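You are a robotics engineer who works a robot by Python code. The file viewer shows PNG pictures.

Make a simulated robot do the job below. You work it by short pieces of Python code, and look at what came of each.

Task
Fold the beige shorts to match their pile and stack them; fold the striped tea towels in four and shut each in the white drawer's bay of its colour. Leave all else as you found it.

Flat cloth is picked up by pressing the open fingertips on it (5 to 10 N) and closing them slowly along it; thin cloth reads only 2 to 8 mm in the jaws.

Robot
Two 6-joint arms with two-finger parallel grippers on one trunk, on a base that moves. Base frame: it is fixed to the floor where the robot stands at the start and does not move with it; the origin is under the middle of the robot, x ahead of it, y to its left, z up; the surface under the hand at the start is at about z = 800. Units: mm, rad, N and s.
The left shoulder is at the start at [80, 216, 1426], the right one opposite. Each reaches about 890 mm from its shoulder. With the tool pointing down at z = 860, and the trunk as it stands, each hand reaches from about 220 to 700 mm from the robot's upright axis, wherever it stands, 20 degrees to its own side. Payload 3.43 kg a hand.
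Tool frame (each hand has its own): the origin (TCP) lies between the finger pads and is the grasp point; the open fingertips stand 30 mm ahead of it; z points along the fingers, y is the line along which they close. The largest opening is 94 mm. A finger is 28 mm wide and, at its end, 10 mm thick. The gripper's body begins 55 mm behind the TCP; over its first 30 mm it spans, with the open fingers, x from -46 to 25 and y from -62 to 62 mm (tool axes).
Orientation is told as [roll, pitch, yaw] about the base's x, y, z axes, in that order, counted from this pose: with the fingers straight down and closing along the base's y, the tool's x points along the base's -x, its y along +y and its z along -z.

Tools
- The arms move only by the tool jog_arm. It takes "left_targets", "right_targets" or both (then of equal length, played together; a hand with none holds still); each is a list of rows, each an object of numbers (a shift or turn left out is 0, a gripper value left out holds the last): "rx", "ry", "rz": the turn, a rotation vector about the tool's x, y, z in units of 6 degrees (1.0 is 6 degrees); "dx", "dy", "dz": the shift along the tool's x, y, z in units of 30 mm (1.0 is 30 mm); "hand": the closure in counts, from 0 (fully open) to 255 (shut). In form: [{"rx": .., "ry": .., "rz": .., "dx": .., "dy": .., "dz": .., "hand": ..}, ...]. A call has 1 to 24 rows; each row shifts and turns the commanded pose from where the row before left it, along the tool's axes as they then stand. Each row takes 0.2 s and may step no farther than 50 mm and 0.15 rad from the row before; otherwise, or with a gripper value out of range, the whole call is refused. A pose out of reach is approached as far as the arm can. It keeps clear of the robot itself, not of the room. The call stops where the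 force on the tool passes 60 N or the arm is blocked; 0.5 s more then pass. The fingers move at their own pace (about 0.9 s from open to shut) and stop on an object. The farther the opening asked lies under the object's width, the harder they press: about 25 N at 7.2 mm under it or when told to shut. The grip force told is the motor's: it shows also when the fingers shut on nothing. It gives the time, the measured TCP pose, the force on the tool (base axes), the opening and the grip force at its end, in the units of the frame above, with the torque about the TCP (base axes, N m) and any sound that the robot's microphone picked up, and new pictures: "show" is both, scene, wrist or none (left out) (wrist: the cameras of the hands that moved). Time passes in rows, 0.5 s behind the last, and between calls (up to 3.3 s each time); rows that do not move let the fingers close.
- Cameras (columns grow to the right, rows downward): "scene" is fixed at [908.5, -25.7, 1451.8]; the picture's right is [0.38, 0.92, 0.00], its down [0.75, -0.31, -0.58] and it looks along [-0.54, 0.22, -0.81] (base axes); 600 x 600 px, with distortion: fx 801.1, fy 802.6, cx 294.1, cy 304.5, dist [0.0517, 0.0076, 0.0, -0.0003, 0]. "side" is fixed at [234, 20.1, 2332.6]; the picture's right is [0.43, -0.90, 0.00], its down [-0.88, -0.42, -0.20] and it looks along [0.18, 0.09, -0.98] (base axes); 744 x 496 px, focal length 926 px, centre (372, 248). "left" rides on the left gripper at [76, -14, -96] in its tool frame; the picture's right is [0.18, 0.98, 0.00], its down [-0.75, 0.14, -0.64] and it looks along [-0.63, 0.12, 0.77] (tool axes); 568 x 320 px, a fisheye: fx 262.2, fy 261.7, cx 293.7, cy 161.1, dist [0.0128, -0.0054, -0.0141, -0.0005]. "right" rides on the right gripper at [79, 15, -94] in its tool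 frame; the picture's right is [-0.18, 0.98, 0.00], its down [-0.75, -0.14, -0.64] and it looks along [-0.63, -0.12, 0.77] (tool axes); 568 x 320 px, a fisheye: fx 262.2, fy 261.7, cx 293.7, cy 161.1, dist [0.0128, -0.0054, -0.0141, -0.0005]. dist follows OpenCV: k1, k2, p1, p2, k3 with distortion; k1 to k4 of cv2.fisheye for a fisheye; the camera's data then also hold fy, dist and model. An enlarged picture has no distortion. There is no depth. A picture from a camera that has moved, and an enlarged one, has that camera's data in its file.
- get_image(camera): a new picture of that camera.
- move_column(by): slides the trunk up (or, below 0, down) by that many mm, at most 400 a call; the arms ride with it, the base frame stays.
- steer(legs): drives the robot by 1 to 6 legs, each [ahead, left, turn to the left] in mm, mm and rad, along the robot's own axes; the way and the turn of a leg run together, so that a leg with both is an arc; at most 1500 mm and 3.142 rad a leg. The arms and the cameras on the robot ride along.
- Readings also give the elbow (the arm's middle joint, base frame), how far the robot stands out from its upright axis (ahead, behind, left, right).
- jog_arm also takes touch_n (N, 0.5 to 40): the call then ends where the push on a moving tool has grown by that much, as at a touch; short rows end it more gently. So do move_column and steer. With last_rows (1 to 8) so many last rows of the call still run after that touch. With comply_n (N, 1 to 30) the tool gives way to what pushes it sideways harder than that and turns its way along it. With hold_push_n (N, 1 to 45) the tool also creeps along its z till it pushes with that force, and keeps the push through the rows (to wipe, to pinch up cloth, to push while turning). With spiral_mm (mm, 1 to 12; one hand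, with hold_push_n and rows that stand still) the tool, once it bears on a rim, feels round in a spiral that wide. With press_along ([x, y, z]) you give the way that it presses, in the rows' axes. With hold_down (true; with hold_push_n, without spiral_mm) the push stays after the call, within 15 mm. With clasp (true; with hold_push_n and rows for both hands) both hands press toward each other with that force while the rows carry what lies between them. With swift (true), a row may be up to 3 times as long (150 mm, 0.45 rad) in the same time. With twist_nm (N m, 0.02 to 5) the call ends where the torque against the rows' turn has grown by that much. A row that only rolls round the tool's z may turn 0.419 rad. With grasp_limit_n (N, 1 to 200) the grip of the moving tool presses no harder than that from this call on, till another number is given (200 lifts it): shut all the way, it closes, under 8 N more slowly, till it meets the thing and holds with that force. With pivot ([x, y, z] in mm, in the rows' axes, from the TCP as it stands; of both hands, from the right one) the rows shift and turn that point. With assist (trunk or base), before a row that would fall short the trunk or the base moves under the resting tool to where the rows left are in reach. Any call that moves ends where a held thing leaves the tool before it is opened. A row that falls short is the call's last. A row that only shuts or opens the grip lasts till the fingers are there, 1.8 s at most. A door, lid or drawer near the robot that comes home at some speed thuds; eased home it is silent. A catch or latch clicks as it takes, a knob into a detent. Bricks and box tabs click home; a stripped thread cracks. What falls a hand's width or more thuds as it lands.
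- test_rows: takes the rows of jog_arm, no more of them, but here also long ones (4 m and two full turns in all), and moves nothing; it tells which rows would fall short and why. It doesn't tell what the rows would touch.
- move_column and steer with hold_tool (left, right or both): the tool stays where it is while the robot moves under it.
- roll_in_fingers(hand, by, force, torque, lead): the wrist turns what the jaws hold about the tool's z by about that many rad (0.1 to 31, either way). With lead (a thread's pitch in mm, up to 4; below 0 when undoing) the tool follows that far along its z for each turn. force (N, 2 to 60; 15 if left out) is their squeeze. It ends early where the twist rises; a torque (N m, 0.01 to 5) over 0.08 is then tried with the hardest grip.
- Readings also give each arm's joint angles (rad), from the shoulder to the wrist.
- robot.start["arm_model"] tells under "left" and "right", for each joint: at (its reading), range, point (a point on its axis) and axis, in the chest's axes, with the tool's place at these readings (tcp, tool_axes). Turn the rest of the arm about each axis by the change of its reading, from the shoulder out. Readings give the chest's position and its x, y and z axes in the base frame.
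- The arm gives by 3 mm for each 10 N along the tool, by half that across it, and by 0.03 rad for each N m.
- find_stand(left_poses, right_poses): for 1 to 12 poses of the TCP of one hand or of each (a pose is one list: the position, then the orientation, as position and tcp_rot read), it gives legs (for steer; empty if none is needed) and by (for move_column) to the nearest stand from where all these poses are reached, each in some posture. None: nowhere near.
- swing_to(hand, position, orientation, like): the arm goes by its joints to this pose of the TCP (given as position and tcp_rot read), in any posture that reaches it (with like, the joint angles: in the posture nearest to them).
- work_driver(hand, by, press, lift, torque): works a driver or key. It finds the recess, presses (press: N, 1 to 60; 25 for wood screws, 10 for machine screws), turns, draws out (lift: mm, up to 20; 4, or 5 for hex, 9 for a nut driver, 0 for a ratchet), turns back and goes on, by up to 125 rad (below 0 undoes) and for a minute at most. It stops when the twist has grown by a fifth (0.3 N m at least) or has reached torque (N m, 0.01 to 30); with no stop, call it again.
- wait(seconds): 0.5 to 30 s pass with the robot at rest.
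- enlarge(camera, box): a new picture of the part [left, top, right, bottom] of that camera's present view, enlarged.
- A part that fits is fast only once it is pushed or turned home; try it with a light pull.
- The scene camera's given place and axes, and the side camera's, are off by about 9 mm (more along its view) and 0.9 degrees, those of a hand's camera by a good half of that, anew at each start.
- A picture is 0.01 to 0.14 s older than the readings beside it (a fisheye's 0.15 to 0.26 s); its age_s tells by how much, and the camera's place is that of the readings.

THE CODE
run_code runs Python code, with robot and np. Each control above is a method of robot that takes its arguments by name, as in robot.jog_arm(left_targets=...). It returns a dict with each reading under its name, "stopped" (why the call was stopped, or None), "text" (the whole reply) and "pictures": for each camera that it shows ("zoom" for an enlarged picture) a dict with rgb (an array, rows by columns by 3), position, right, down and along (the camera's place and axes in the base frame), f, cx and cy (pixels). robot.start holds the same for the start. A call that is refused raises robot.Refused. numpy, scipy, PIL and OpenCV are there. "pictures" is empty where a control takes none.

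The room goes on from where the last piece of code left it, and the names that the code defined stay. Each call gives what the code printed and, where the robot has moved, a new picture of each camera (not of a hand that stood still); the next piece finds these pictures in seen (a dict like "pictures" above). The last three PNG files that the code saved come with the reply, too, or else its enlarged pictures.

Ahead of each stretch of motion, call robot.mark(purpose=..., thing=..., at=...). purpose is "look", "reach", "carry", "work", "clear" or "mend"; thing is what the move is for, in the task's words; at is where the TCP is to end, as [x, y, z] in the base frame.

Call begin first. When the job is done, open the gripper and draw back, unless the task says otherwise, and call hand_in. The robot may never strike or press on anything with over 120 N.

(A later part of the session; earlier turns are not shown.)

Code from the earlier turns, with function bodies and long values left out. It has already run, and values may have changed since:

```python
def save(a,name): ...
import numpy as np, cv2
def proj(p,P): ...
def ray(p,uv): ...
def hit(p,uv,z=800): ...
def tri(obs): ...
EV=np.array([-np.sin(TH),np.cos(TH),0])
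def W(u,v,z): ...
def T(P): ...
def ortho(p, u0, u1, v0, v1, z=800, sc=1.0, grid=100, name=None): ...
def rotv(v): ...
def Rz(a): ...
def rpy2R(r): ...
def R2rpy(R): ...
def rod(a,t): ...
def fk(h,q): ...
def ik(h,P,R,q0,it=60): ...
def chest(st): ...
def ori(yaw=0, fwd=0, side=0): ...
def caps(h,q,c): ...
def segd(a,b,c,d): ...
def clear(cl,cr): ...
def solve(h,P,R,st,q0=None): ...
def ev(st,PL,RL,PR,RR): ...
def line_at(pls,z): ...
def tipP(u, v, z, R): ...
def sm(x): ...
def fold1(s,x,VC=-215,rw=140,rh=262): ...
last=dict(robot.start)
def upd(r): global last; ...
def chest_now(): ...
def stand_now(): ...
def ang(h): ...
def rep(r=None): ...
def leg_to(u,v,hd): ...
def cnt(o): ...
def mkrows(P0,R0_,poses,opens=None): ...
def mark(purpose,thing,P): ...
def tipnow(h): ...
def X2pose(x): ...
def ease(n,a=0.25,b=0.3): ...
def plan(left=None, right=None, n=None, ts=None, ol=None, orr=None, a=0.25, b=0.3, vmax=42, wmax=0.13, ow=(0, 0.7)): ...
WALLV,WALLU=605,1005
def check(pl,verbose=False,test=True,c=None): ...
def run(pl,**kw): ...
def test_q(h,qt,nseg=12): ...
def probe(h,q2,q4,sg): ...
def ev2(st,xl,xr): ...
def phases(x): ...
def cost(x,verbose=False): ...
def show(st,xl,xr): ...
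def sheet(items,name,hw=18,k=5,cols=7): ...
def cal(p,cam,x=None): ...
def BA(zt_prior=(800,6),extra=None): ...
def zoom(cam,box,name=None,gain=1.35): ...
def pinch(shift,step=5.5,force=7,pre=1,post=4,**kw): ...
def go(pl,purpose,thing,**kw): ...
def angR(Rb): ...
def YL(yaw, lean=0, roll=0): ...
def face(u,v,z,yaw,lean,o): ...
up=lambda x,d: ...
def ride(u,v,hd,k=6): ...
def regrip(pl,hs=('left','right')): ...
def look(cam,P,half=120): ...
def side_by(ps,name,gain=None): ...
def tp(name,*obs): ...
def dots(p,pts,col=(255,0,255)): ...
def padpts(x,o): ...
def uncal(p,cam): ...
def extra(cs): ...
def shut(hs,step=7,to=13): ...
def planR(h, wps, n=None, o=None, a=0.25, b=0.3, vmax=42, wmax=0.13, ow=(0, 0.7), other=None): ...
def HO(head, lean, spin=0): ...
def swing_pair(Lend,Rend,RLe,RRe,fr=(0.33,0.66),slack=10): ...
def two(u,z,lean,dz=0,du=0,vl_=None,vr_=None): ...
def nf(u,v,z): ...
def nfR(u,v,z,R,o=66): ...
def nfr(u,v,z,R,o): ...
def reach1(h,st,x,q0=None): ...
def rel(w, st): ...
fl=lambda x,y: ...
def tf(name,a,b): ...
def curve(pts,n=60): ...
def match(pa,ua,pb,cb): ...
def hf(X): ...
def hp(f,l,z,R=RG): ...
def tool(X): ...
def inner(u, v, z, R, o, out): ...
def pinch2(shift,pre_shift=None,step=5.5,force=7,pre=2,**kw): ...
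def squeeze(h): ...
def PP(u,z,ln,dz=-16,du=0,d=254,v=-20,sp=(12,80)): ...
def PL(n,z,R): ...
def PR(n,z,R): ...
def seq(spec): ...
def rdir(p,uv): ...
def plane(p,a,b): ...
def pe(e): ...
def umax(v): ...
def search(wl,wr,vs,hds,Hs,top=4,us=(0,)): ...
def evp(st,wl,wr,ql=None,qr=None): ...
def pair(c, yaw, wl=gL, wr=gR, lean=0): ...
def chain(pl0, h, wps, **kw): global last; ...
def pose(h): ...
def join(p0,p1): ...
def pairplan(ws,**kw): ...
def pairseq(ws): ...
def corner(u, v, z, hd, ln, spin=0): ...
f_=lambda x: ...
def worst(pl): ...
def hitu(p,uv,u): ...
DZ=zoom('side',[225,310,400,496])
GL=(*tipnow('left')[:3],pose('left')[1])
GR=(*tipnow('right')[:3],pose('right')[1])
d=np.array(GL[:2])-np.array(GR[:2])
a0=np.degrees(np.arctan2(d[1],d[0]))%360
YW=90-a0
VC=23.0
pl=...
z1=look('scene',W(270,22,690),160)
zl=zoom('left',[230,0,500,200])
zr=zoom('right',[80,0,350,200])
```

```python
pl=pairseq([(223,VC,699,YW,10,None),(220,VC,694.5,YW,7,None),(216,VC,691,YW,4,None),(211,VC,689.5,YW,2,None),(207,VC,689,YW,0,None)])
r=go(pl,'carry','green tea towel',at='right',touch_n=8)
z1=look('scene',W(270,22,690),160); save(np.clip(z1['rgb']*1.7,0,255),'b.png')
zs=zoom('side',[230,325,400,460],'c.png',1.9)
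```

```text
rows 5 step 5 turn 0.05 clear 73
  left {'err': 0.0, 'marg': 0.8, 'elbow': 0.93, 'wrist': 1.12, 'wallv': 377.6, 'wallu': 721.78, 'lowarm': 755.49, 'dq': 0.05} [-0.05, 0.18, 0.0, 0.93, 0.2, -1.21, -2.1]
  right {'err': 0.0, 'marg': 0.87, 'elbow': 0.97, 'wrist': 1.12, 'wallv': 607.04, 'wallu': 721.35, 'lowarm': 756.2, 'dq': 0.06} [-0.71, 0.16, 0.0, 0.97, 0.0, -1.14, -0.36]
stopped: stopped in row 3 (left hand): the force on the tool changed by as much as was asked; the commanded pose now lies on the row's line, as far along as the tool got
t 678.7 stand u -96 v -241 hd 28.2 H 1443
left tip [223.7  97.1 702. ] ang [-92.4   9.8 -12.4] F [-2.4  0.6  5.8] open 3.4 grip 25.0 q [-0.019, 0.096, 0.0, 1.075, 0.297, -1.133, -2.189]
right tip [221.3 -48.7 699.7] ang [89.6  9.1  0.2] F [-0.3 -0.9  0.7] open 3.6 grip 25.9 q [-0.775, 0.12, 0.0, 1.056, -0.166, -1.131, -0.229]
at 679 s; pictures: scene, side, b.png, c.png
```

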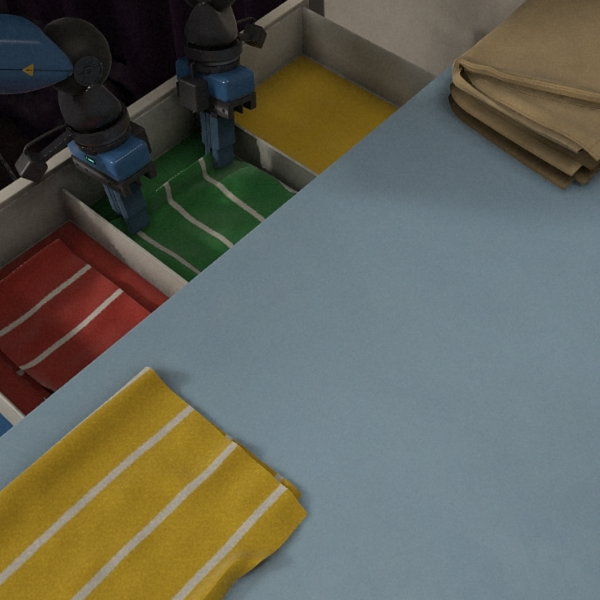

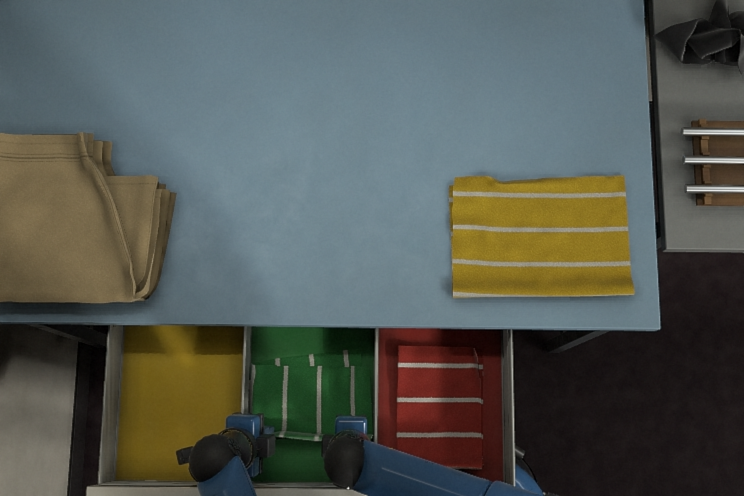

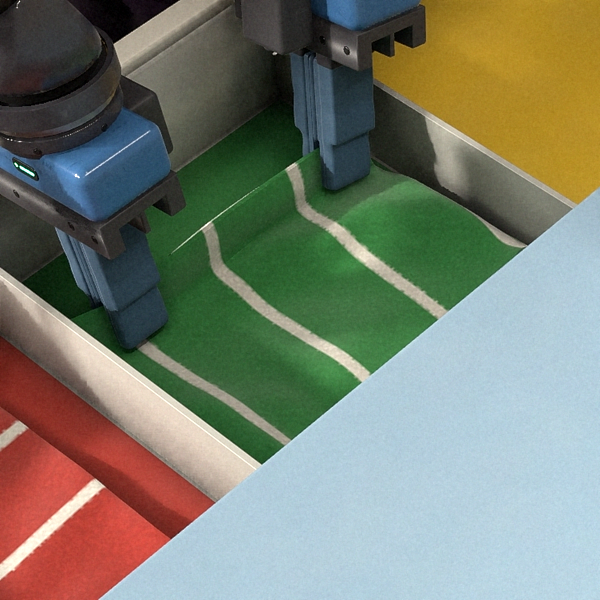

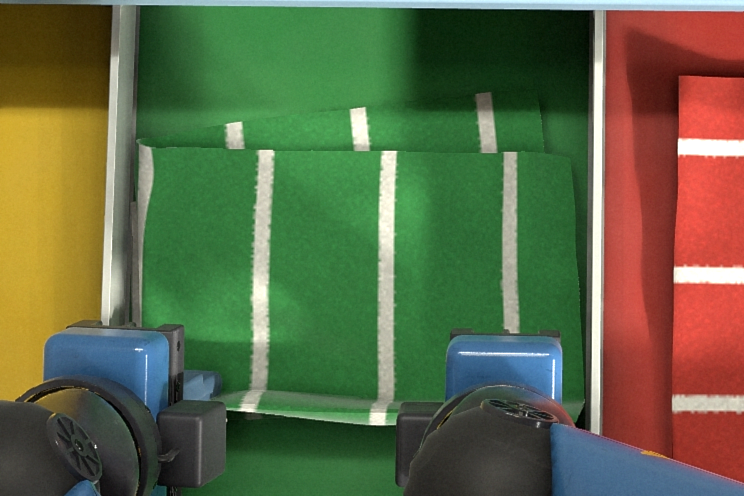

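```python
r=upd(robot.wait(seconds=0.5)); print(T(np.array(last['left_contact_force'])),T(np.array(last['left_moment'])*100)/100,T(np.array(last['right_contact_force'])),T(np.array(last['right_moment'])*100)/100)
z1=look('scene',W(200,110,740),90); save(np.clip(z1['rgb']*1.8,0,255),'b.png')
zs=zoom('side',[170,400,300,496],'c.png',1.9)
zl=zoom('left',[60,20,420,260],'a.png',3.0)
```

```text
[-2.4  0.5  5.8] [ 0.  -0.3  0.1] [-0.3 -0.7  0.9] [ 0.  -0.   0.1]
at 679 s; pictures: scene, side, b.png, c.png, a.png
```

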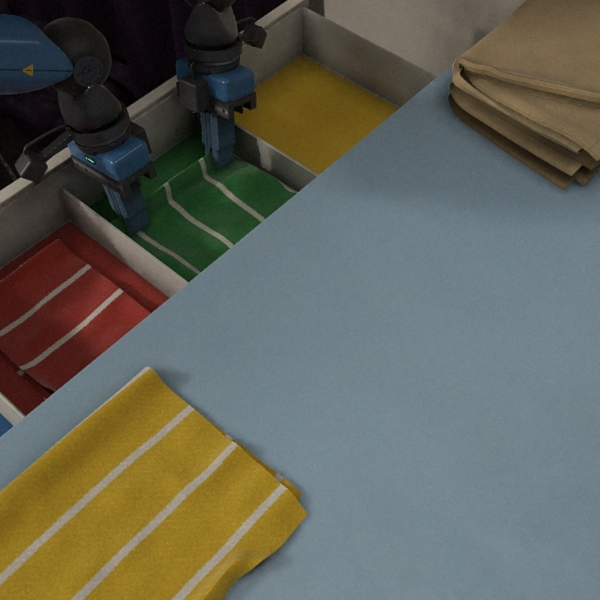

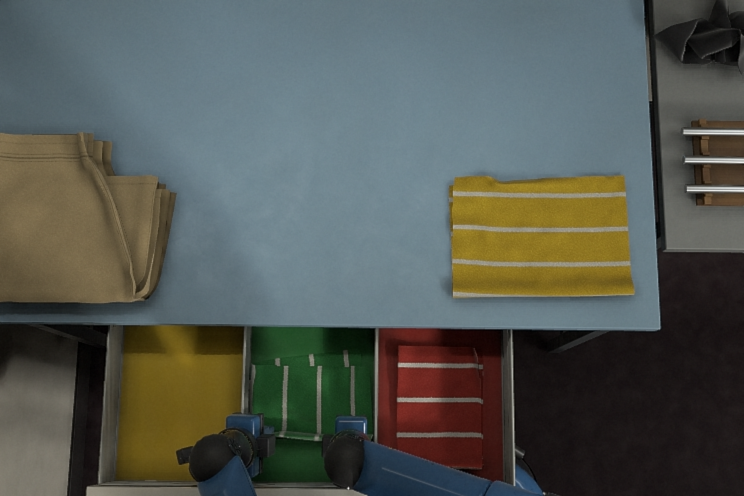

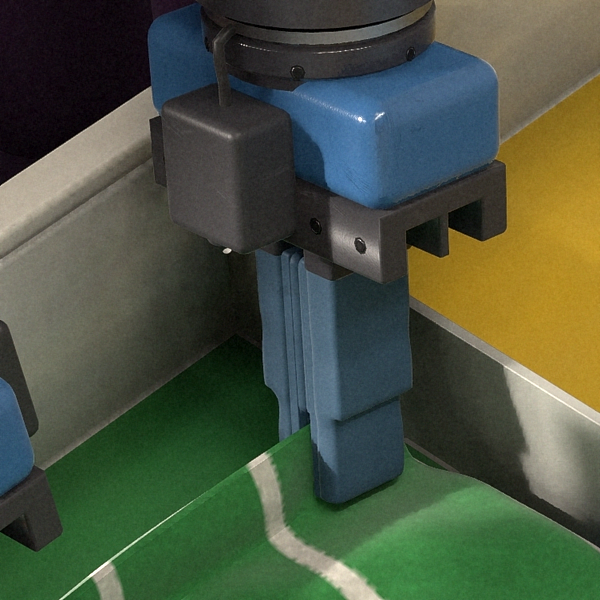

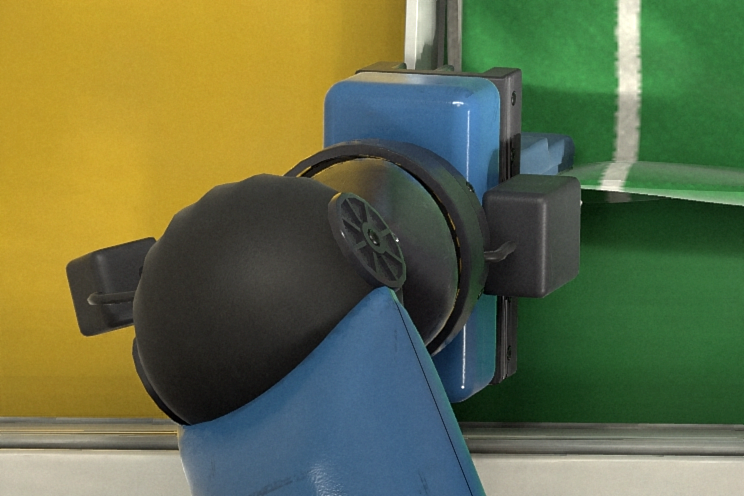

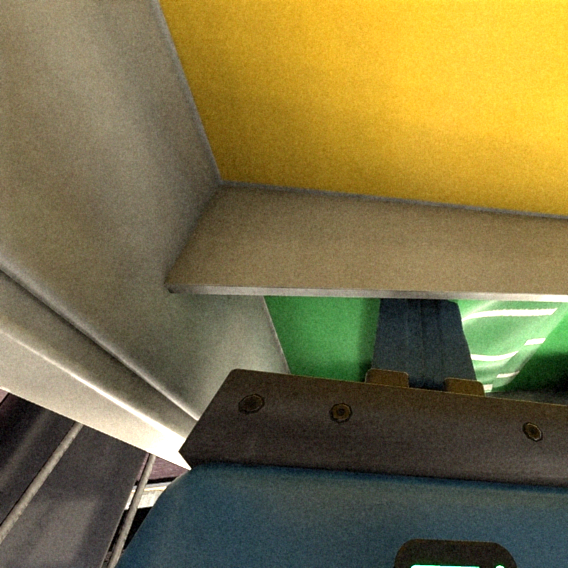

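```python
pl=pairseq([(219,VC+0.5,701,YW,7,None),(214,VC,700,YW,5,None),(210,VC,697,YW,3,None),(207,VC,693.5,YW,1,None),(205,VC,691,YW,0,None)])
r=go(pl,'carry','green tea towel',at='right',touch_n=10)
z1=look('scene',W(260,22,690),150); save(np.clip(z1['rgb']*1.7,0,255),'b.png')
zs=zoom('side',[230,325,400,460],'c.png',1.9)
```

```text
rows 5 step 4 turn 0.05 clear 73
  left {'err': 0.0, 'marg': 0.79, 'elbow': 0.95, 'wrist': 1.17, 'wallv': 377.1, 'wallu': 724.56, 'lowarm': 758.28, 'dq': 0.04} [-0.05, 0.17, 0.0, 0.95, 0.2, -1.22, -2.1]
  right {'err': 0.0, 'marg': 0.85, 'elbow': 0.99, 'wrist': 1.15, 'wallv': 606.54, 'wallu': 724.15, 'lowarm': 758.84, 'dq': 0.04} [-0.72, 0.15, 0.0, 0.99, 0.0, -1.15, -0.35]
stopped: stopped in row 5 (left hand): the force on the tool changed by as much as was asked; the commanded pose now lies on the row's line, as far along as the tool got
t 681.0 stand u -96 v -241 hd 28.2 H 1443
left tip [208.3  95.9 696.3] ang [-90.6   1.  -12.1] F [-0.8 -1.5  6. ] open 3.8 grip 24.5 q [-0.049, 0.157, 0.0, 0.988, 0.209, -1.229, -2.103]
right tip [206.2 -49.9 693. ] ang [89.9  0.6 -0.1] F [ 0.6 -0.9  2.1] open 3.6 grip 25.2 q [-0.724, 0.148, 0.0, 1.007, -0.01, -1.154, -0.346]
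at 681 s; pictures: scene, right, left, side, b.png, c.png
```

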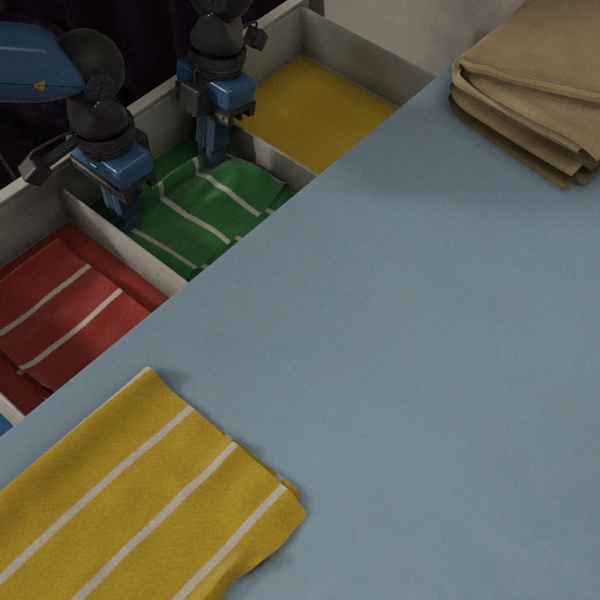

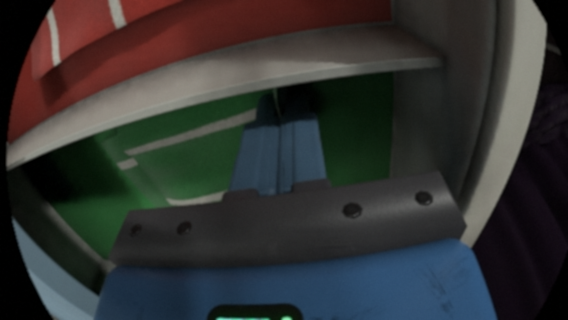

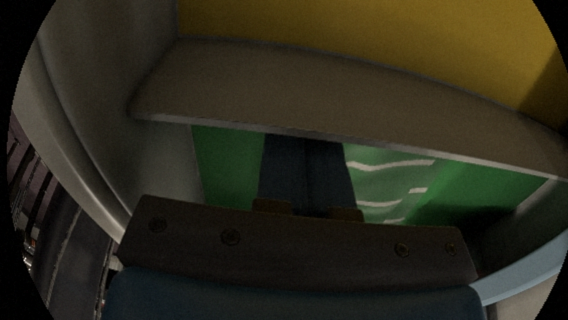

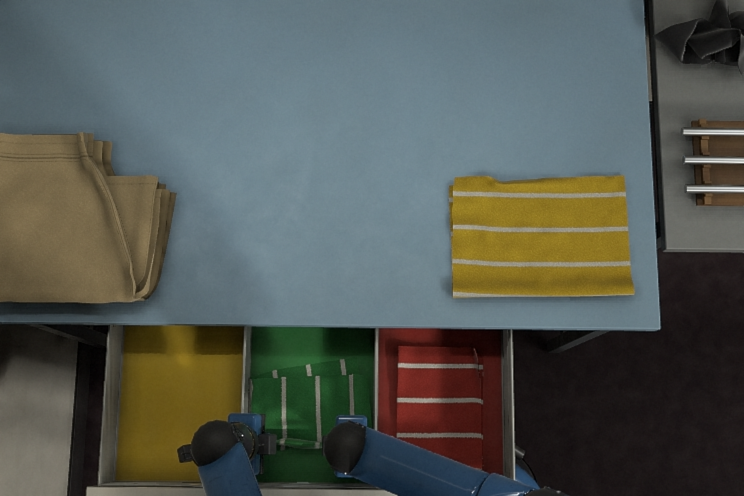

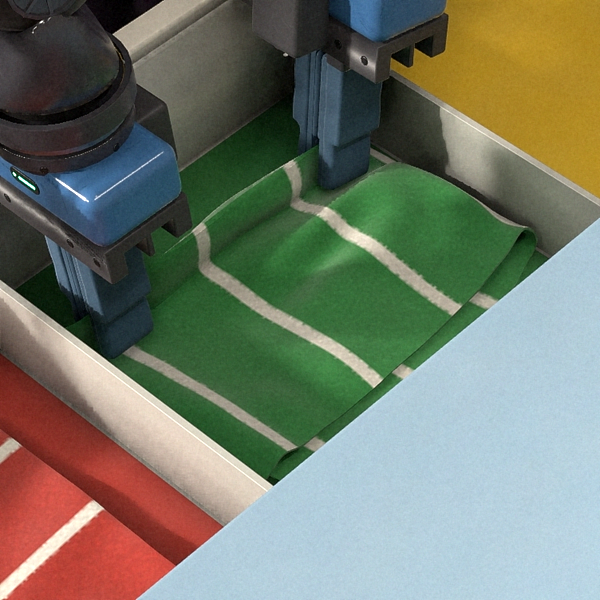

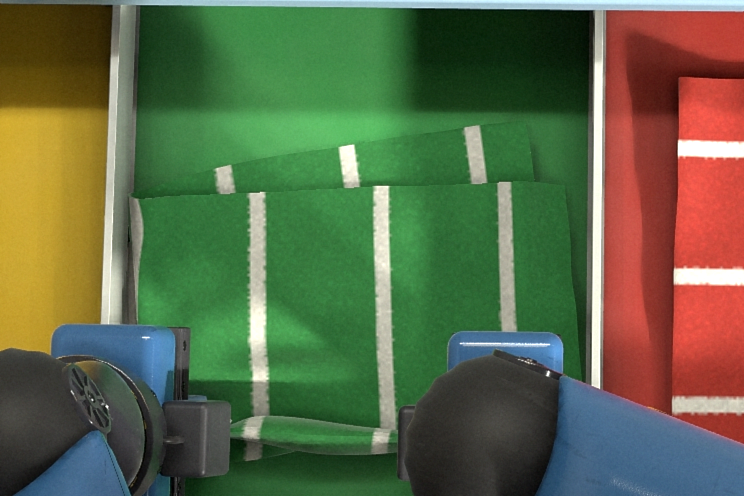

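```python
pl=pairseq([(207,VC,696,YW,0,22),(206,VC,699,YW,0,None),(200,VC,701,YW,0,None),(192,VC,701,YW,0,None),(184,VC,701,YW,0,None),(177,VC,701,YW,0,None),(174,VC,703,YW,0,None),(174,VC,712,YW,0,None),(178,VC,732,YW,0,None),(188,VC,760,YW,0,None),(200,VC,785,YW,0,None),(206,VC,795,YW,0,None)])
r=go(pl,'clear','green tea towel',at='right')
z1=look('scene',W(250,22,690),150); save(np.clip(z1['rgb']*1.7,0,255),'b.png')
zl=zoom('left',[210,0,430,200]); zr=zoom('right',[150,0,370,200]); side_by([zl,zr],'a.png')
zs=zoom('side',[230,340,400,490],'c.png',1.9)
```

```text
rows 12 step 30 turn 0.02 clear 73
  left {'err': 0.04, 'marg': 0.41, 'elbow': 0.98, 'wrist': 1.24, 'wallv': 377.6, 'wallu': 723.21, 'lowarm': 763.32, 'dq': 0.1} [-0.05, 0.05, 0.0, 1.46, 0.19, -1.59, -2.03]
  right {'err': 0.05, 'marg': 0.48, 'elbow': 1.02, 'wrist': 1.17, 'wallv': 607.04, 'wallu': 722.75, 'lowarm': 763.86, 'dq': 0.12} [-0.72, 0.04, 0.0, 1.48, 0.0, -1.52, -0.36]
stopped: None
t 684.7 stand u -95 v -240 hd 28.2 H 1443
left tip [206.6  97.  793.2] ang [-90.4   0.3 -11.9] F [-0.6  0.7  0. ] open 21.6 grip 0.2 q [-0.049, 0.045, 0.0, 1.454, 0.19, -1.587, -2.028]
right tip [206.8 -51.5 794.3] ang [89.3 -0.2 -0.1] F [-1.5 -2.6 -1.6] open 22.6 grip 0.0 q [-0.714, 0.035, 0.0, 1.485, 0.002, -1.524, -0.353]
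at 685 s; pictures: scene, right, left, side, b.png, a.png, c.png
```

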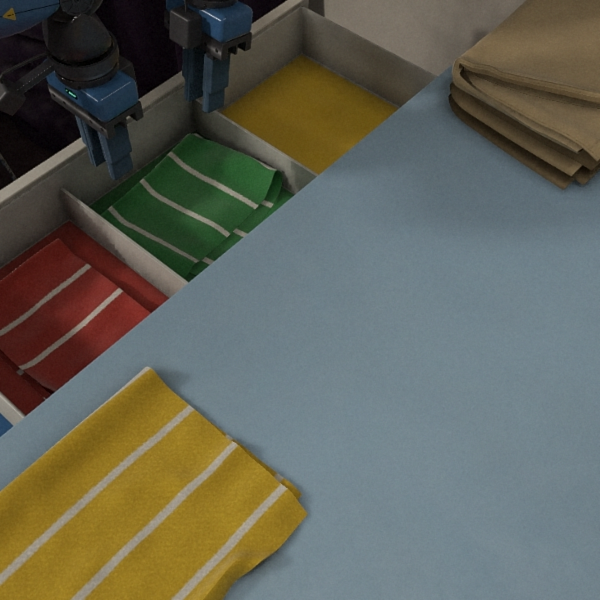

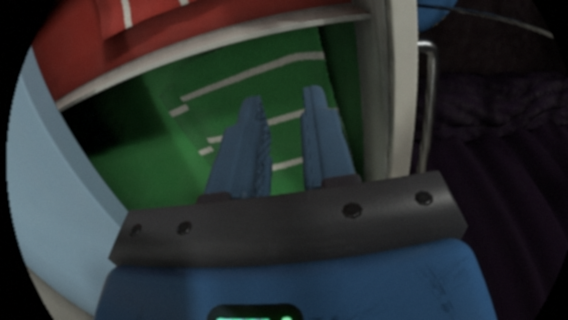

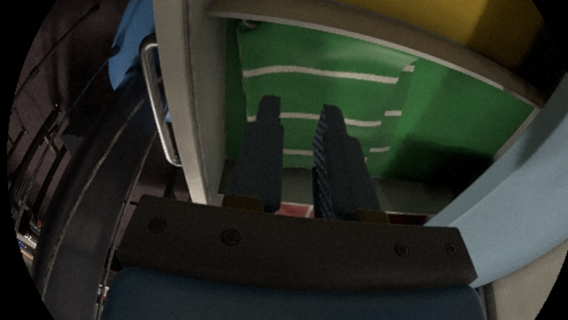

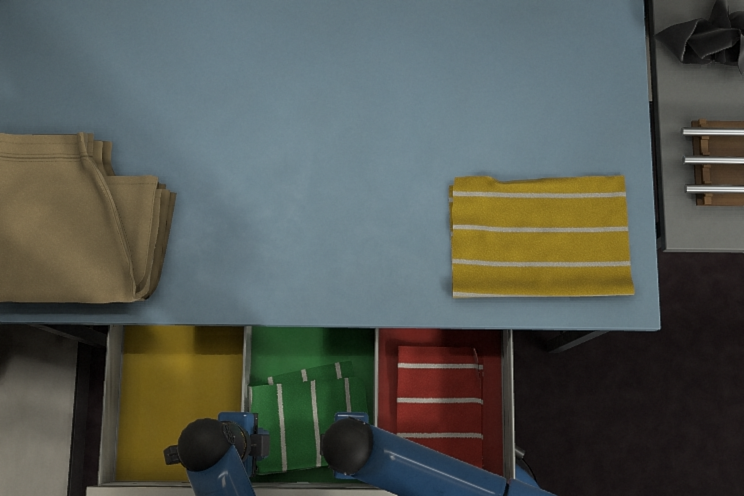

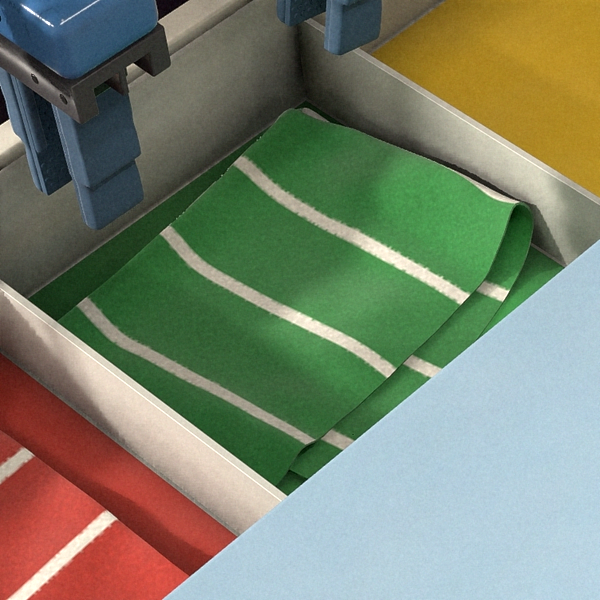

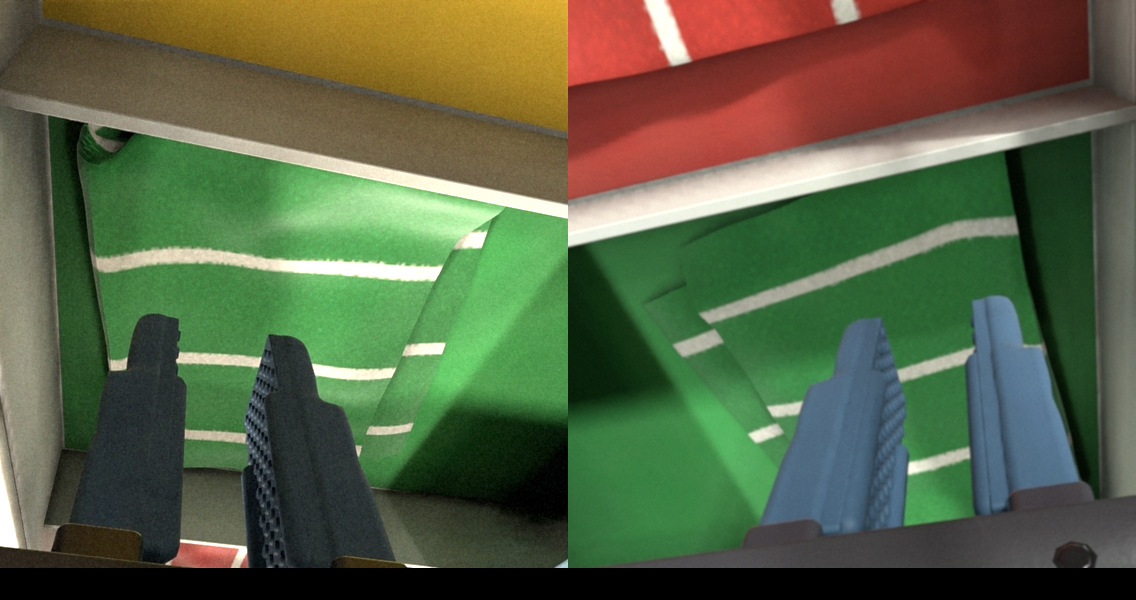

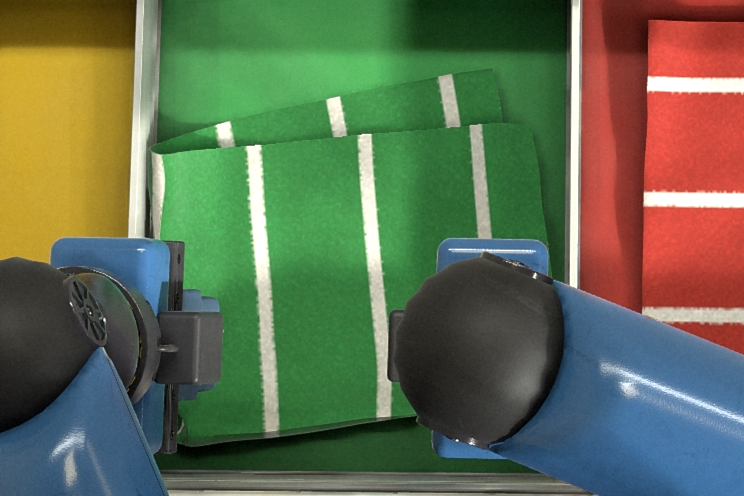

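```python
import inspect
print(stand_now(), tipnow('left'), tipnow('right'))
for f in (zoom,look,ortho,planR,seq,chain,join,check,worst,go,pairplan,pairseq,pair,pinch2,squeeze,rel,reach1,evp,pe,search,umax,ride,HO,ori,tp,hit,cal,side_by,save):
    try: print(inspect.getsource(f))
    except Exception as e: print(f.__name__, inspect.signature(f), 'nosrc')
```

```text
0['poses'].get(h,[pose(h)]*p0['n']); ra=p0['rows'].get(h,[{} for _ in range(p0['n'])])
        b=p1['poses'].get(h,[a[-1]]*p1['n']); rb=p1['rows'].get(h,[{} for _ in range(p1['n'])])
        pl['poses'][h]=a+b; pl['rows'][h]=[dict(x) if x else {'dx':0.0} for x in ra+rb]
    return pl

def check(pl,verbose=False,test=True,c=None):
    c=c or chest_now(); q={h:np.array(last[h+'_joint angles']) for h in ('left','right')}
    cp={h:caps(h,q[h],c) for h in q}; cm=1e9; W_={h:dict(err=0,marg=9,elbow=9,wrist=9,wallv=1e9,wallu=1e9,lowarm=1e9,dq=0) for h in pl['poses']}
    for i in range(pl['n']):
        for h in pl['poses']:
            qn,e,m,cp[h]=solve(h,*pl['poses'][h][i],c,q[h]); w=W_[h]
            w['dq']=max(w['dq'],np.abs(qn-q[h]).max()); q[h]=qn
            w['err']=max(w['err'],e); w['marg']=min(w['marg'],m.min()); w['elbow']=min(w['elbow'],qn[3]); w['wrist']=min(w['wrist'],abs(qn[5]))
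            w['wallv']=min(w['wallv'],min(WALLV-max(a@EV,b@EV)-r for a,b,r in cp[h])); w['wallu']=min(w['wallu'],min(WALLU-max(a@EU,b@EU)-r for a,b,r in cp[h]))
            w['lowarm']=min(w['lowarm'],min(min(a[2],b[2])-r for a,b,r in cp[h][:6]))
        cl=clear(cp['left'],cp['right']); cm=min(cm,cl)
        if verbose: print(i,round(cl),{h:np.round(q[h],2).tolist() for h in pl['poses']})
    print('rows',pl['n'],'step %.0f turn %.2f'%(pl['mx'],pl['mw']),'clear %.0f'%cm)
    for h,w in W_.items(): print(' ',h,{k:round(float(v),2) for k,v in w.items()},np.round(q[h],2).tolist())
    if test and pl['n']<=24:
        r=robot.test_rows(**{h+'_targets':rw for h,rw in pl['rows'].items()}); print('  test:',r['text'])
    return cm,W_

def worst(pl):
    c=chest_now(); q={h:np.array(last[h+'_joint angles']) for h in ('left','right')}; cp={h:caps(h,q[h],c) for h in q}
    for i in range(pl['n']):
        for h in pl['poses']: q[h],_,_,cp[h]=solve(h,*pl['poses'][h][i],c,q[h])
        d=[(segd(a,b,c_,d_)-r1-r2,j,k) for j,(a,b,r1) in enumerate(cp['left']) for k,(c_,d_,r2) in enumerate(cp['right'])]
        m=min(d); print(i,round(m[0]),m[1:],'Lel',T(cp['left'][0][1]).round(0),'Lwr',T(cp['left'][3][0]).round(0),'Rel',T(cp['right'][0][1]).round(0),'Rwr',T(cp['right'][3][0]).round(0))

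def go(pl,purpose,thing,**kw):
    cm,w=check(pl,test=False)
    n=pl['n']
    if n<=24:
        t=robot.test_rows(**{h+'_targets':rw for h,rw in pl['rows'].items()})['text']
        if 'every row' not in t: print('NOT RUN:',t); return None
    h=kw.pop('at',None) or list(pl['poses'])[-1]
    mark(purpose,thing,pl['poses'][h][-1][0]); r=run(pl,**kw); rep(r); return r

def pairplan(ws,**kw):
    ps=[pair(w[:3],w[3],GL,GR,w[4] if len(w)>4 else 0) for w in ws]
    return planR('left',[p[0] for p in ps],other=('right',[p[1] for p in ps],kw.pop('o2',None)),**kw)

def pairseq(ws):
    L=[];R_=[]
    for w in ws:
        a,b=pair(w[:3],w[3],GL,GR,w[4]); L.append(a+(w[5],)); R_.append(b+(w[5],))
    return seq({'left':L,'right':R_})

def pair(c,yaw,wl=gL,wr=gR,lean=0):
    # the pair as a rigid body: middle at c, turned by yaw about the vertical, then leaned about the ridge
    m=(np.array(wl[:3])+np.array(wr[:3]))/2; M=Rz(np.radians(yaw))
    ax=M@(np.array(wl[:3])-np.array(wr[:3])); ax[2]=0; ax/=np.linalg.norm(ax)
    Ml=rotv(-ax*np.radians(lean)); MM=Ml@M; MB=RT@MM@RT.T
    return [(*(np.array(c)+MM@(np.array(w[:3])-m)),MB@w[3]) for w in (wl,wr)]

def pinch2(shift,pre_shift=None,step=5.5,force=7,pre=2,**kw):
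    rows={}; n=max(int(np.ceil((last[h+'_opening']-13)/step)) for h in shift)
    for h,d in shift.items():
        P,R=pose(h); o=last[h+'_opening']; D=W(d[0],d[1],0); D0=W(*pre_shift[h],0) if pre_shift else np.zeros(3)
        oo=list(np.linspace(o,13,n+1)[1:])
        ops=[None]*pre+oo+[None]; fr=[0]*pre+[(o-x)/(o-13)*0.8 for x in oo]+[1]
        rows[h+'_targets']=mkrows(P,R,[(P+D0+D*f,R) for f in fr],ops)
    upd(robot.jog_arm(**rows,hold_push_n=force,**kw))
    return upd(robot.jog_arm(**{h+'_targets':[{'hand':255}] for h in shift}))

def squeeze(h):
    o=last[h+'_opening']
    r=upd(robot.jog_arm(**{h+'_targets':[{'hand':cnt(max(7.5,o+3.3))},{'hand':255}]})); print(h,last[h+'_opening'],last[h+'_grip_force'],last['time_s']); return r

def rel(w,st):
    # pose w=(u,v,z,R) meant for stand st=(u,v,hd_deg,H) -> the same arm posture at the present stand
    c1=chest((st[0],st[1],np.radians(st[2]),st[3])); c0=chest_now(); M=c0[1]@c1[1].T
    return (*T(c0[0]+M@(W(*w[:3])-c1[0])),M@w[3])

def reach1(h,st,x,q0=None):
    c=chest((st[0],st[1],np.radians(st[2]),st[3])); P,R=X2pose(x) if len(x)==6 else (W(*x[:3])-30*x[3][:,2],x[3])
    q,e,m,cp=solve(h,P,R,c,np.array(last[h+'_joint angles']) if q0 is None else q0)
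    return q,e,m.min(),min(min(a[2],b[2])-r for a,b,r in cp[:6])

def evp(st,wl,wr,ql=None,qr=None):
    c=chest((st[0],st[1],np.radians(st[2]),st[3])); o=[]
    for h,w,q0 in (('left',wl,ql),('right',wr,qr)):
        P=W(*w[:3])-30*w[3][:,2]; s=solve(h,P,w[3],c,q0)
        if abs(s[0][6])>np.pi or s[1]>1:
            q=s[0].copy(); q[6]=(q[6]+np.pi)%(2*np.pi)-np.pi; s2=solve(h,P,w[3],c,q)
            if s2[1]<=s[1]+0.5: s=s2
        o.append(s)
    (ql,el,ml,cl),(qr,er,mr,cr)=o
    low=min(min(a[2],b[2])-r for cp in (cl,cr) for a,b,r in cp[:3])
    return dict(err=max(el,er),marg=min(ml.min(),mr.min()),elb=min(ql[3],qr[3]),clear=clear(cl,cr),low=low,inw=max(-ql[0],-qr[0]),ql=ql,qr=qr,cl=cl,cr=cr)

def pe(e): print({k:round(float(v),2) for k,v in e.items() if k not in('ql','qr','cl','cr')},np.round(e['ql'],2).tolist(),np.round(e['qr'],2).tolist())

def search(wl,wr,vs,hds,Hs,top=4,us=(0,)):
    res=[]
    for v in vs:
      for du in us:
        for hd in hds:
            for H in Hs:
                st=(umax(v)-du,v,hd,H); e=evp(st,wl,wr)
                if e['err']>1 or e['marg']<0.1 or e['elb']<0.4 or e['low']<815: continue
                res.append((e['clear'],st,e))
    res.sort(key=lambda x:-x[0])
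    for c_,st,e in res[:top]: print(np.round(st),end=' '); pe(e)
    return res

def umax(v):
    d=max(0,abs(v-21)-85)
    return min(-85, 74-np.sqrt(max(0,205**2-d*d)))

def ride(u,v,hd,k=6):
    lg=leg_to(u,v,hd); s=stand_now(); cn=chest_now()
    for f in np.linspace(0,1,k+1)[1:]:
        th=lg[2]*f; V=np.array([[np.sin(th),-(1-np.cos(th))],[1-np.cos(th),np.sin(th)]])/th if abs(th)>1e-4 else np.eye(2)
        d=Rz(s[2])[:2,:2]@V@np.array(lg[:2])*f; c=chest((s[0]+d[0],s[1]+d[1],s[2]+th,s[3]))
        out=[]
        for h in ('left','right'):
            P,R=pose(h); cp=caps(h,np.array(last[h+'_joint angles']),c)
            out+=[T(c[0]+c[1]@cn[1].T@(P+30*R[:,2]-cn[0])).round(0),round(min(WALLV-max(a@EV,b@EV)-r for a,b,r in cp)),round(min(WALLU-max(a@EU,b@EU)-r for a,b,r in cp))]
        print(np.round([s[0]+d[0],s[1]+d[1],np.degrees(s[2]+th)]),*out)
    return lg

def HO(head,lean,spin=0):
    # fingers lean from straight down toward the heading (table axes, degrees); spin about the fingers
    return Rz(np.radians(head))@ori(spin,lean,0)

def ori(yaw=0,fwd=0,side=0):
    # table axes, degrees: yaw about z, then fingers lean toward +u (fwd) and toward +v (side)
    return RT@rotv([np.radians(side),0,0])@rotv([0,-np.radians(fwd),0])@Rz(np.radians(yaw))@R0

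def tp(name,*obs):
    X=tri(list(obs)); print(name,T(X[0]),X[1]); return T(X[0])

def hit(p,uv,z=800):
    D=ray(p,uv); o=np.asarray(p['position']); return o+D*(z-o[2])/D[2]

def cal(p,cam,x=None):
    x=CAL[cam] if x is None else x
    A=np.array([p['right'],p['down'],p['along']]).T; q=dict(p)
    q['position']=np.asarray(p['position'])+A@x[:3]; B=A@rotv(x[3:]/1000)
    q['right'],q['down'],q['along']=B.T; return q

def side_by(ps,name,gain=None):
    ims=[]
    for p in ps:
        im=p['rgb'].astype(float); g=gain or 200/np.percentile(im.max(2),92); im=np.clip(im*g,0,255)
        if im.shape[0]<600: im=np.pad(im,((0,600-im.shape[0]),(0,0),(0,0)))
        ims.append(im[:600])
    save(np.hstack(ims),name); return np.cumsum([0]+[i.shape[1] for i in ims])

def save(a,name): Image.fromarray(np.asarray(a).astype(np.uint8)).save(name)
at 685 s; pictures: none, as the robot has not moved
```

```python
print(stand_now(), tipnow('left'), tipnow('right'))
a=robot.get_image(camera='scene')['pictures']['scene']; b=robot.get_image(camera='side')['pictures']['side']
side_by([a,b],'o.png')
```

```text
(np.float64(-95.0420123822268), np.float64(-240.19890899489246), np.float64(0.49294088626773275), np.float64(1442.9)) [206.6  97.  793.2 -90.4   0.3 -11.9] [206.8 -51.5 794.3  89.3  -0.2  -0.1]
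at 685 s; pictures: o.png
```

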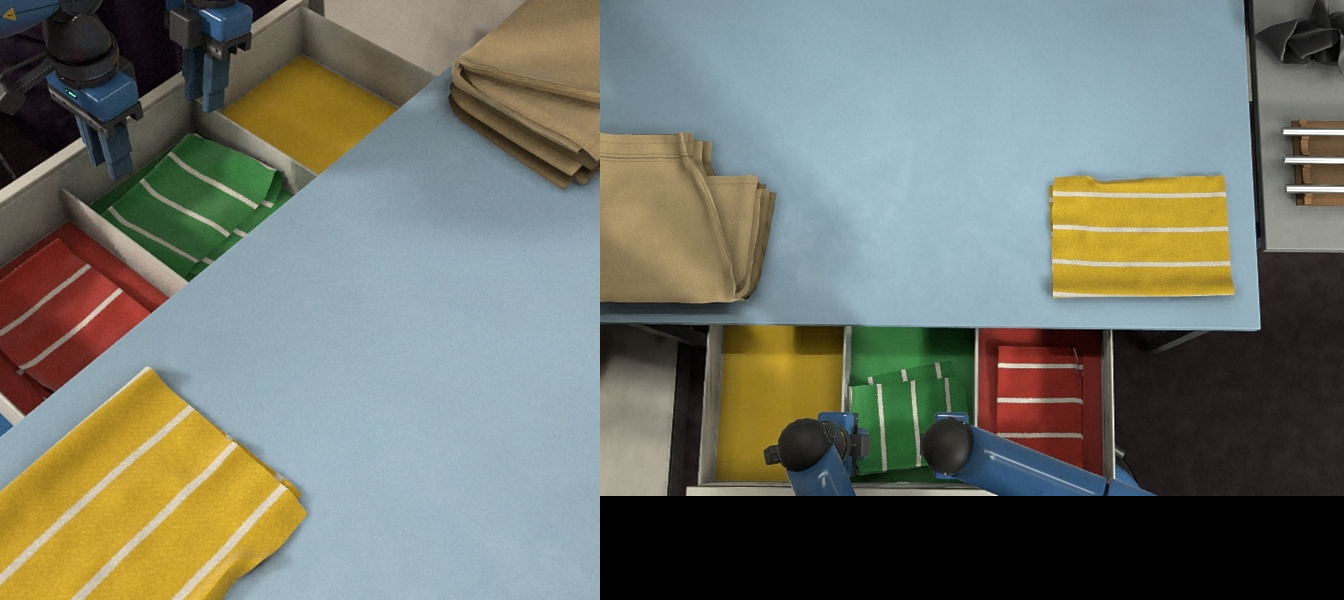

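```python
ps=look('side',W(550,-365,802),190)
i1=ortho(ps,400,700,-560,-170,z=803,sc=2.5,grid=50,name='y1.png')
pc=zoom('scene',[0,330,330,600],'y2.png',gain=1.1)
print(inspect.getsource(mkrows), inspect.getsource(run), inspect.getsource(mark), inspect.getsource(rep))
```

```text
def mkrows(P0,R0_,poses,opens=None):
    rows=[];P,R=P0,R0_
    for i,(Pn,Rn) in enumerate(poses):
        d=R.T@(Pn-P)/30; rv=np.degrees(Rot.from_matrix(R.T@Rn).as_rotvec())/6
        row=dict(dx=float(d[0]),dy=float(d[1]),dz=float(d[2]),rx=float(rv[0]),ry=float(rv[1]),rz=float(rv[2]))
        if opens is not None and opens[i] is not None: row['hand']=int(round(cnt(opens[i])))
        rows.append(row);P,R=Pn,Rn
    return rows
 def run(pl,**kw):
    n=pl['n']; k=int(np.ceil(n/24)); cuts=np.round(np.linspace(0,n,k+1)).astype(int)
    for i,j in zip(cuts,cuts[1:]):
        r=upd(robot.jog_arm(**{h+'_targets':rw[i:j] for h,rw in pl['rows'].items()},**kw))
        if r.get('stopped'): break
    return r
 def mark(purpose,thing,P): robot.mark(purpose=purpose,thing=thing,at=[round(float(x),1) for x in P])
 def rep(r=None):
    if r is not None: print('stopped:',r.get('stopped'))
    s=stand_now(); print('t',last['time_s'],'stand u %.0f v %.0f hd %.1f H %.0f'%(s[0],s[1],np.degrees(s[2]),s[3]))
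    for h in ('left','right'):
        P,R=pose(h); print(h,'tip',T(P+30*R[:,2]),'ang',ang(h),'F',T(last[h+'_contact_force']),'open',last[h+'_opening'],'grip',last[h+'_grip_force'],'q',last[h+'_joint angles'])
at 685 s; pictures: y1.png, y2.png
```

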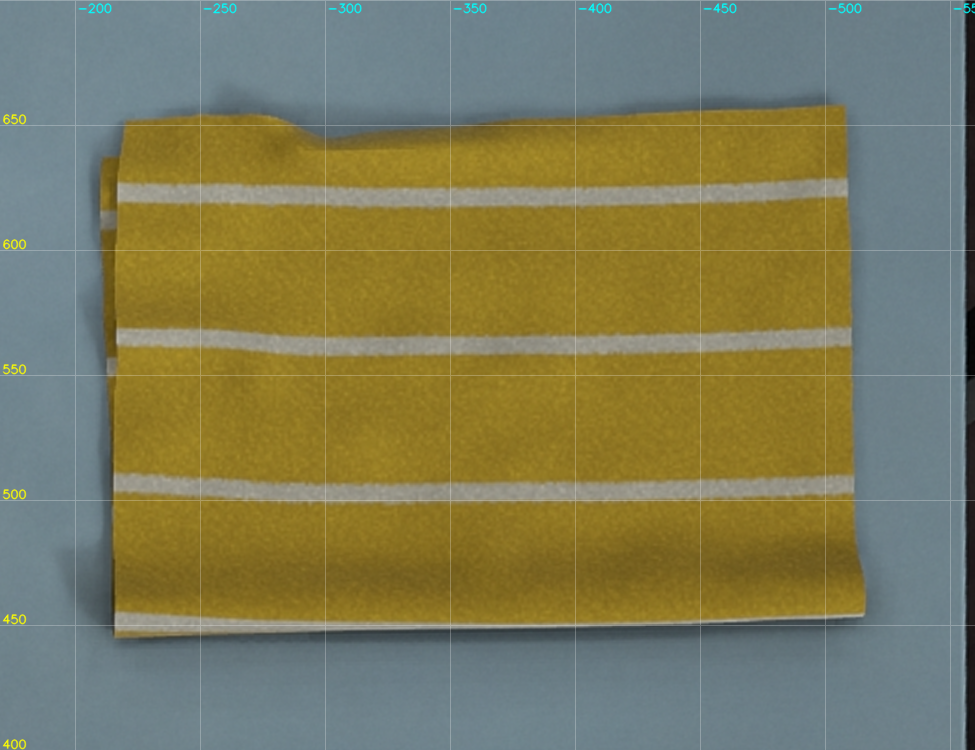

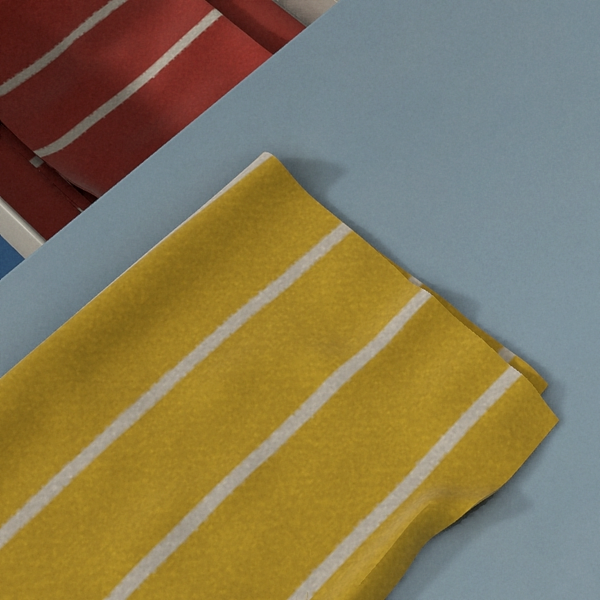

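```python
wl=(618,-366.5,804.6,HO(1.4,0,-180)); wr=(482,-370,808,HO(1.4,14,0))
print('pinch stands')
res=search(wl,wr,[-260,-230,-200,-170,-140],[-45,-35,-25,-15,-5,5],[1200,1280,1360,1440],top=12)
GLp,GRp=wl,wr
print('lay stands')
YWp=90-np.degrees(np.arctan2(wl[1]-wr[1],wl[0]-wr[0])); print(YWp)
path=[(335,246,885,0),(364,246,838,10),(321,246,793,10),(224,246,702,10),(194,246,701,0)]
out=[]
for v in (-20,40,100,150,200):
  for hd in (0,10,20,30):
    for H in (1280,1360,1440):
        st=(umax(v),v,hd,H); es=[evp(st,*pair(p[:3],YWp,wl,wr,p[3])) for p in path]
        e={k:(max if k in('err','inw') else min)(x[k] for x in es) for k in ('err','marg','elb','clear','low','inw')}
        wall=min(WALLV-max(a@EV,b@EV)-r for x in es for a,b,r in x['cl'])
        if e['err']<1 and e['marg']>0.1 and e['elb']>0.4: out.append((st,e,wall))
for st,e,wall in out: print(np.round(st),{k:round(float(v),2) for k,v in e.items()},round(wall))
```

```text
pinch stands
[-101. -170.  -25. 1200.] {'err': 0.01, 'marg': 0.23, 'elb': 0.41, 'clear': 24.45, 'low': 878.14, 'inw': 0.49} [-0.14, 1.14, 0.0, 0.41, -0.0, -1.55, -2.54] [-0.49, 0.63, 0.0, 1.39, -0.01, -1.78, 0.02]
[-116. -140.  -35. 1200.] {'err': 0.01, 'marg': 0.36, 'elb': 0.6, 'clear': 23.57, 'low': 922.42, 'inw': 0.6} [0.03, 1.05, 0.0, 0.6, -0.0, -1.65, -2.54] [-0.6, 0.8, 0.0, 1.08, 0.01, -1.64, -0.04]
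[ -85 -200  -35 1360] {'err': 0.01, 'marg': 0.41, 'elb': 0.54, 'clear': 23.45, 'low': 996.01, 'inw': 0.7} [0.09, 0.82, 0.0, 0.54, -0.0, -1.37, -2.59] [-0.7, 0.69, 0.0, 0.79, -0.02, -1.23, 0.07]
[ -85 -200  -25 1280] {'err': 0.01, 'marg': 0.41, 'elb': 0.53, 'clear': 21.86, 'low': 930.45, 'inw': 0.55} [-0.11, 0.96, 0.0, 0.53, -0.0, -1.49, -2.57] [-0.55, 0.53, 0.0, 1.31, -0.02, -1.6, 0.08]
[-101. -170.  -35. 1280.] {'err': 0.0, 'marg': 0.44, 'elb': 0.65, 'clear': 21.52, 'low': 959.64, 'inw': 0.65} [0.06, 0.9, 0.0, 0.65, -0.0, -1.55, -2.56] [-0.65, 0.72, 0.0, 0.99, -0.0, -1.46, 0.01]
[-101. -170.  -35. 1200.] {'err': 0.03, 'marg': 0.2, 'elb': 0.91, 'clear': 16.1, 'low': 908.82, 'inw': 0.65} [0.06, 0.89, 0.0, 0.91, -0.0, -1.8, -2.56] [-0.65, 0.75, 0.0, 1.17, -0.0, -1.68, 0.01]
[ -85 -200  -25 1200] {'err': 0.0, 'marg': 0.2, 'elb': 0.84, 'clear': 15.86, 'low': 868.89, 'inw': 0.55} [-0.11, 0.93, 0.0, 0.84, -0.0, -1.77, -2.57] [-0.55, 0.6, 0.0, 1.46, -0.02, -1.81, 0.08]
[-116. -140.  -45. 1200.] {'err': 0.02, 'marg': 0.18, 'elb': 0.76, 'clear': 15.17, 'low': 936.28, 'inw': 0.75} [0.24, 0.87, 0.0, 0.96, -0.0, -1.83, -2.57] [-0.75, 0.96, 0.0, 0.76, 0.01, -1.48, -0.06]
[ -85 -230  -15 1200] {'err': 0.03, 'marg': 0.12, 'elb': 0.54, 'clear': 14.3, 'low': 848.5, 'inw': 0.44} [-0.26, 1.08, 0.0, 0.54, -0.0, -1.62, -2.6] [-0.44, 0.5, 0.0, 1.62, -0.04, -1.88, 0.14]
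[ -85 -200  -35 1280] {'err': 0.0, 'marg': 0.32, 'elb': 0.93, 'clear': 14.14, 'low': 950.19, 'inw': 0.7} [0.09, 0.75, 0.0, 0.93, -0.0, -1.68, -2.59] [-0.7, 0.66, 0.0, 1.09, -0.02, -1.5, 0.06]
[-101. -170.  -45. 1280.] {'err': 0.0, 'marg': 0.3, 'elb': 0.64, 'clear': 13.09, 'low': 963.2, 'inw': 0.8} [0.27, 0.73, 0.0, 0.97, -0.0, -1.7, -2.6] [-0.8, 0.9, 0.0, 0.64, 0.0, -1.29, -0.01]
[ -85 -230  -25 1280] {'err': 0.03, 'marg': 0.39, 'elb': 0.73, 'clear': 12.96, 'low': 932.26, 'inw': 0.6} [-0.07, 0.86, 0.0, 0.73, -0.0, -1.59, -2.61] [-0.6, 0.55, 0.0, 1.29, -0.03, -1.59, 0.14]
lay stands
88.5258016615592
[-131.  -20.    0. 1440.] {'err': 0.05, 'marg': 0.22, 'elb': 0.64, 'clear': 66.42, 'low': 888.23, 'inw': 0.99} 185
[-131.  -20.   10. 1440.] {'err': 0.04, 'marg': 0.25, 'elb': 0.88, 'clear': 66.42, 'low': 888.22, 'inw': 0.87} 185
[-131.  -20.   20. 1440.] {'err': 0.03, 'marg': 0.3, 'elb': 1.06, 'clear': 66.43, 'low': 888.22, 'inw': 0.74} 185
[-131.  -20.   30. 1360.] {'err': 0.04, 'marg': 0.13, 'elb': 1.32, 'clear': 66.42, 'low': 888.22, 'inw': 0.6} 185
[-131.  -20.   30. 1440.] {'err': 0.05, 'marg': 0.37, 'elb': 1.0, 'clear': 66.43, 'low': 888.23, 'inw': 0.6} 185
[-131.   40.    0. 1440.] {'err': 0.02, 'marg': 0.21, 'elb': 0.95, 'clear': 66.42, 'low': 888.24, 'inw': 0.9} 185
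[-131.   40.   10. 1440.] {'err': 0.03, 'marg': 0.24, 'elb': 1.11, 'clear': 66.42, 'low': 888.22, 'inw': 0.78} 185
[-131.   40.   20. 1440.] {'err': 0.01, 'marg': 0.29, 'elb': 1.21, 'clear': 66.43, 'low': 888.22, 'inw': 0.65} 185
[-131.   40.   30. 1360.] {'err': 0.05, 'marg': 0.11, 'elb': 1.36, 'clear': 66.42, 'low': 888.22, 'inw': 0.5} 185
[-131.   40.   30. 1440.] {'err': 0.01, 'marg': 0.35, 'elb': 1.06, 'clear': 66.43, 'low': 888.22, 'inw': 0.5} 185
[-131.  100.    0. 1440.] {'err': 0.03, 'marg': 0.21, 'elb': 1.14, 'clear': 66.43, 'low': 888.22, 'inw': 0.79} 185
[-131.  100.   10. 1440.] {'err': 0.04, 'marg': 0.24, 'elb': 1.26, 'clear': 66.43, 'low': 888.22, 'inw': 0.66} 185
[-131.  100.   20. 1440.] {'err': 0.03, 'marg': 0.28, 'elb': 1.22, 'clear': 66.43, 'low': 888.25, 'inw': 0.52} 185
[-131.  100.   30. 1440.] {'err': 0.03, 'marg': 0.33, 'elb': 1.07, 'clear': 66.43, 'low': 888.24, 'inw': 0.56} 185
[-126.  150.    0. 1440.] {'err': 0.03, 'marg': 0.21, 'elb': 1.26, 'clear': 66.43, 'low': 888.23, 'inw': 0.68} 177
[-126.  150.   10. 1440.] {'err': 0.03, 'marg': 0.24, 'elb': 1.33, 'clear': 66.43, 'low': 888.22, 'inw': 0.54} 175
[-126.  150.   20. 1440.] {'err': 0.01, 'marg': 0.28, 'elb': 1.21, 'clear': 66.42, 'low': 888.22, 'inw': 0.56} 173
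[-126.  150.   30. 1440.] {'err': 0.02, 'marg': 0.3, 'elb': 1.07, 'clear': 66.42, 'low': 888.22, 'inw': 0.7} 176
[-108.  200.    0. 1440.] {'err': 0.05, 'marg': 0.2, 'elb': 1.38, 'clear': 66.43, 'low': 888.22, 'inw': 0.57} 116
[-108.  200.   10. 1440.] {'err': 0.04, 'marg': 0.23, 'elb': 1.34, 'clear': 66.43, 'low': 888.22, 'inw': 0.6} 122
[-108.  200.   20. 1440.] {'err': 0.01, 'marg': 0.27, 'elb': 1.22, 'clear': 66.43, 'low': 888.22, 'inw': 0.73} 123
[-108.  200.   30. 1440.] {'err': 0.02, 'marg': 0.27, 'elb': 1.09, 'clear': 66.41, 'low': 888.22, 'inw': 0.85} 126
at 685 s; pictures: none, as the robot has not moved
```

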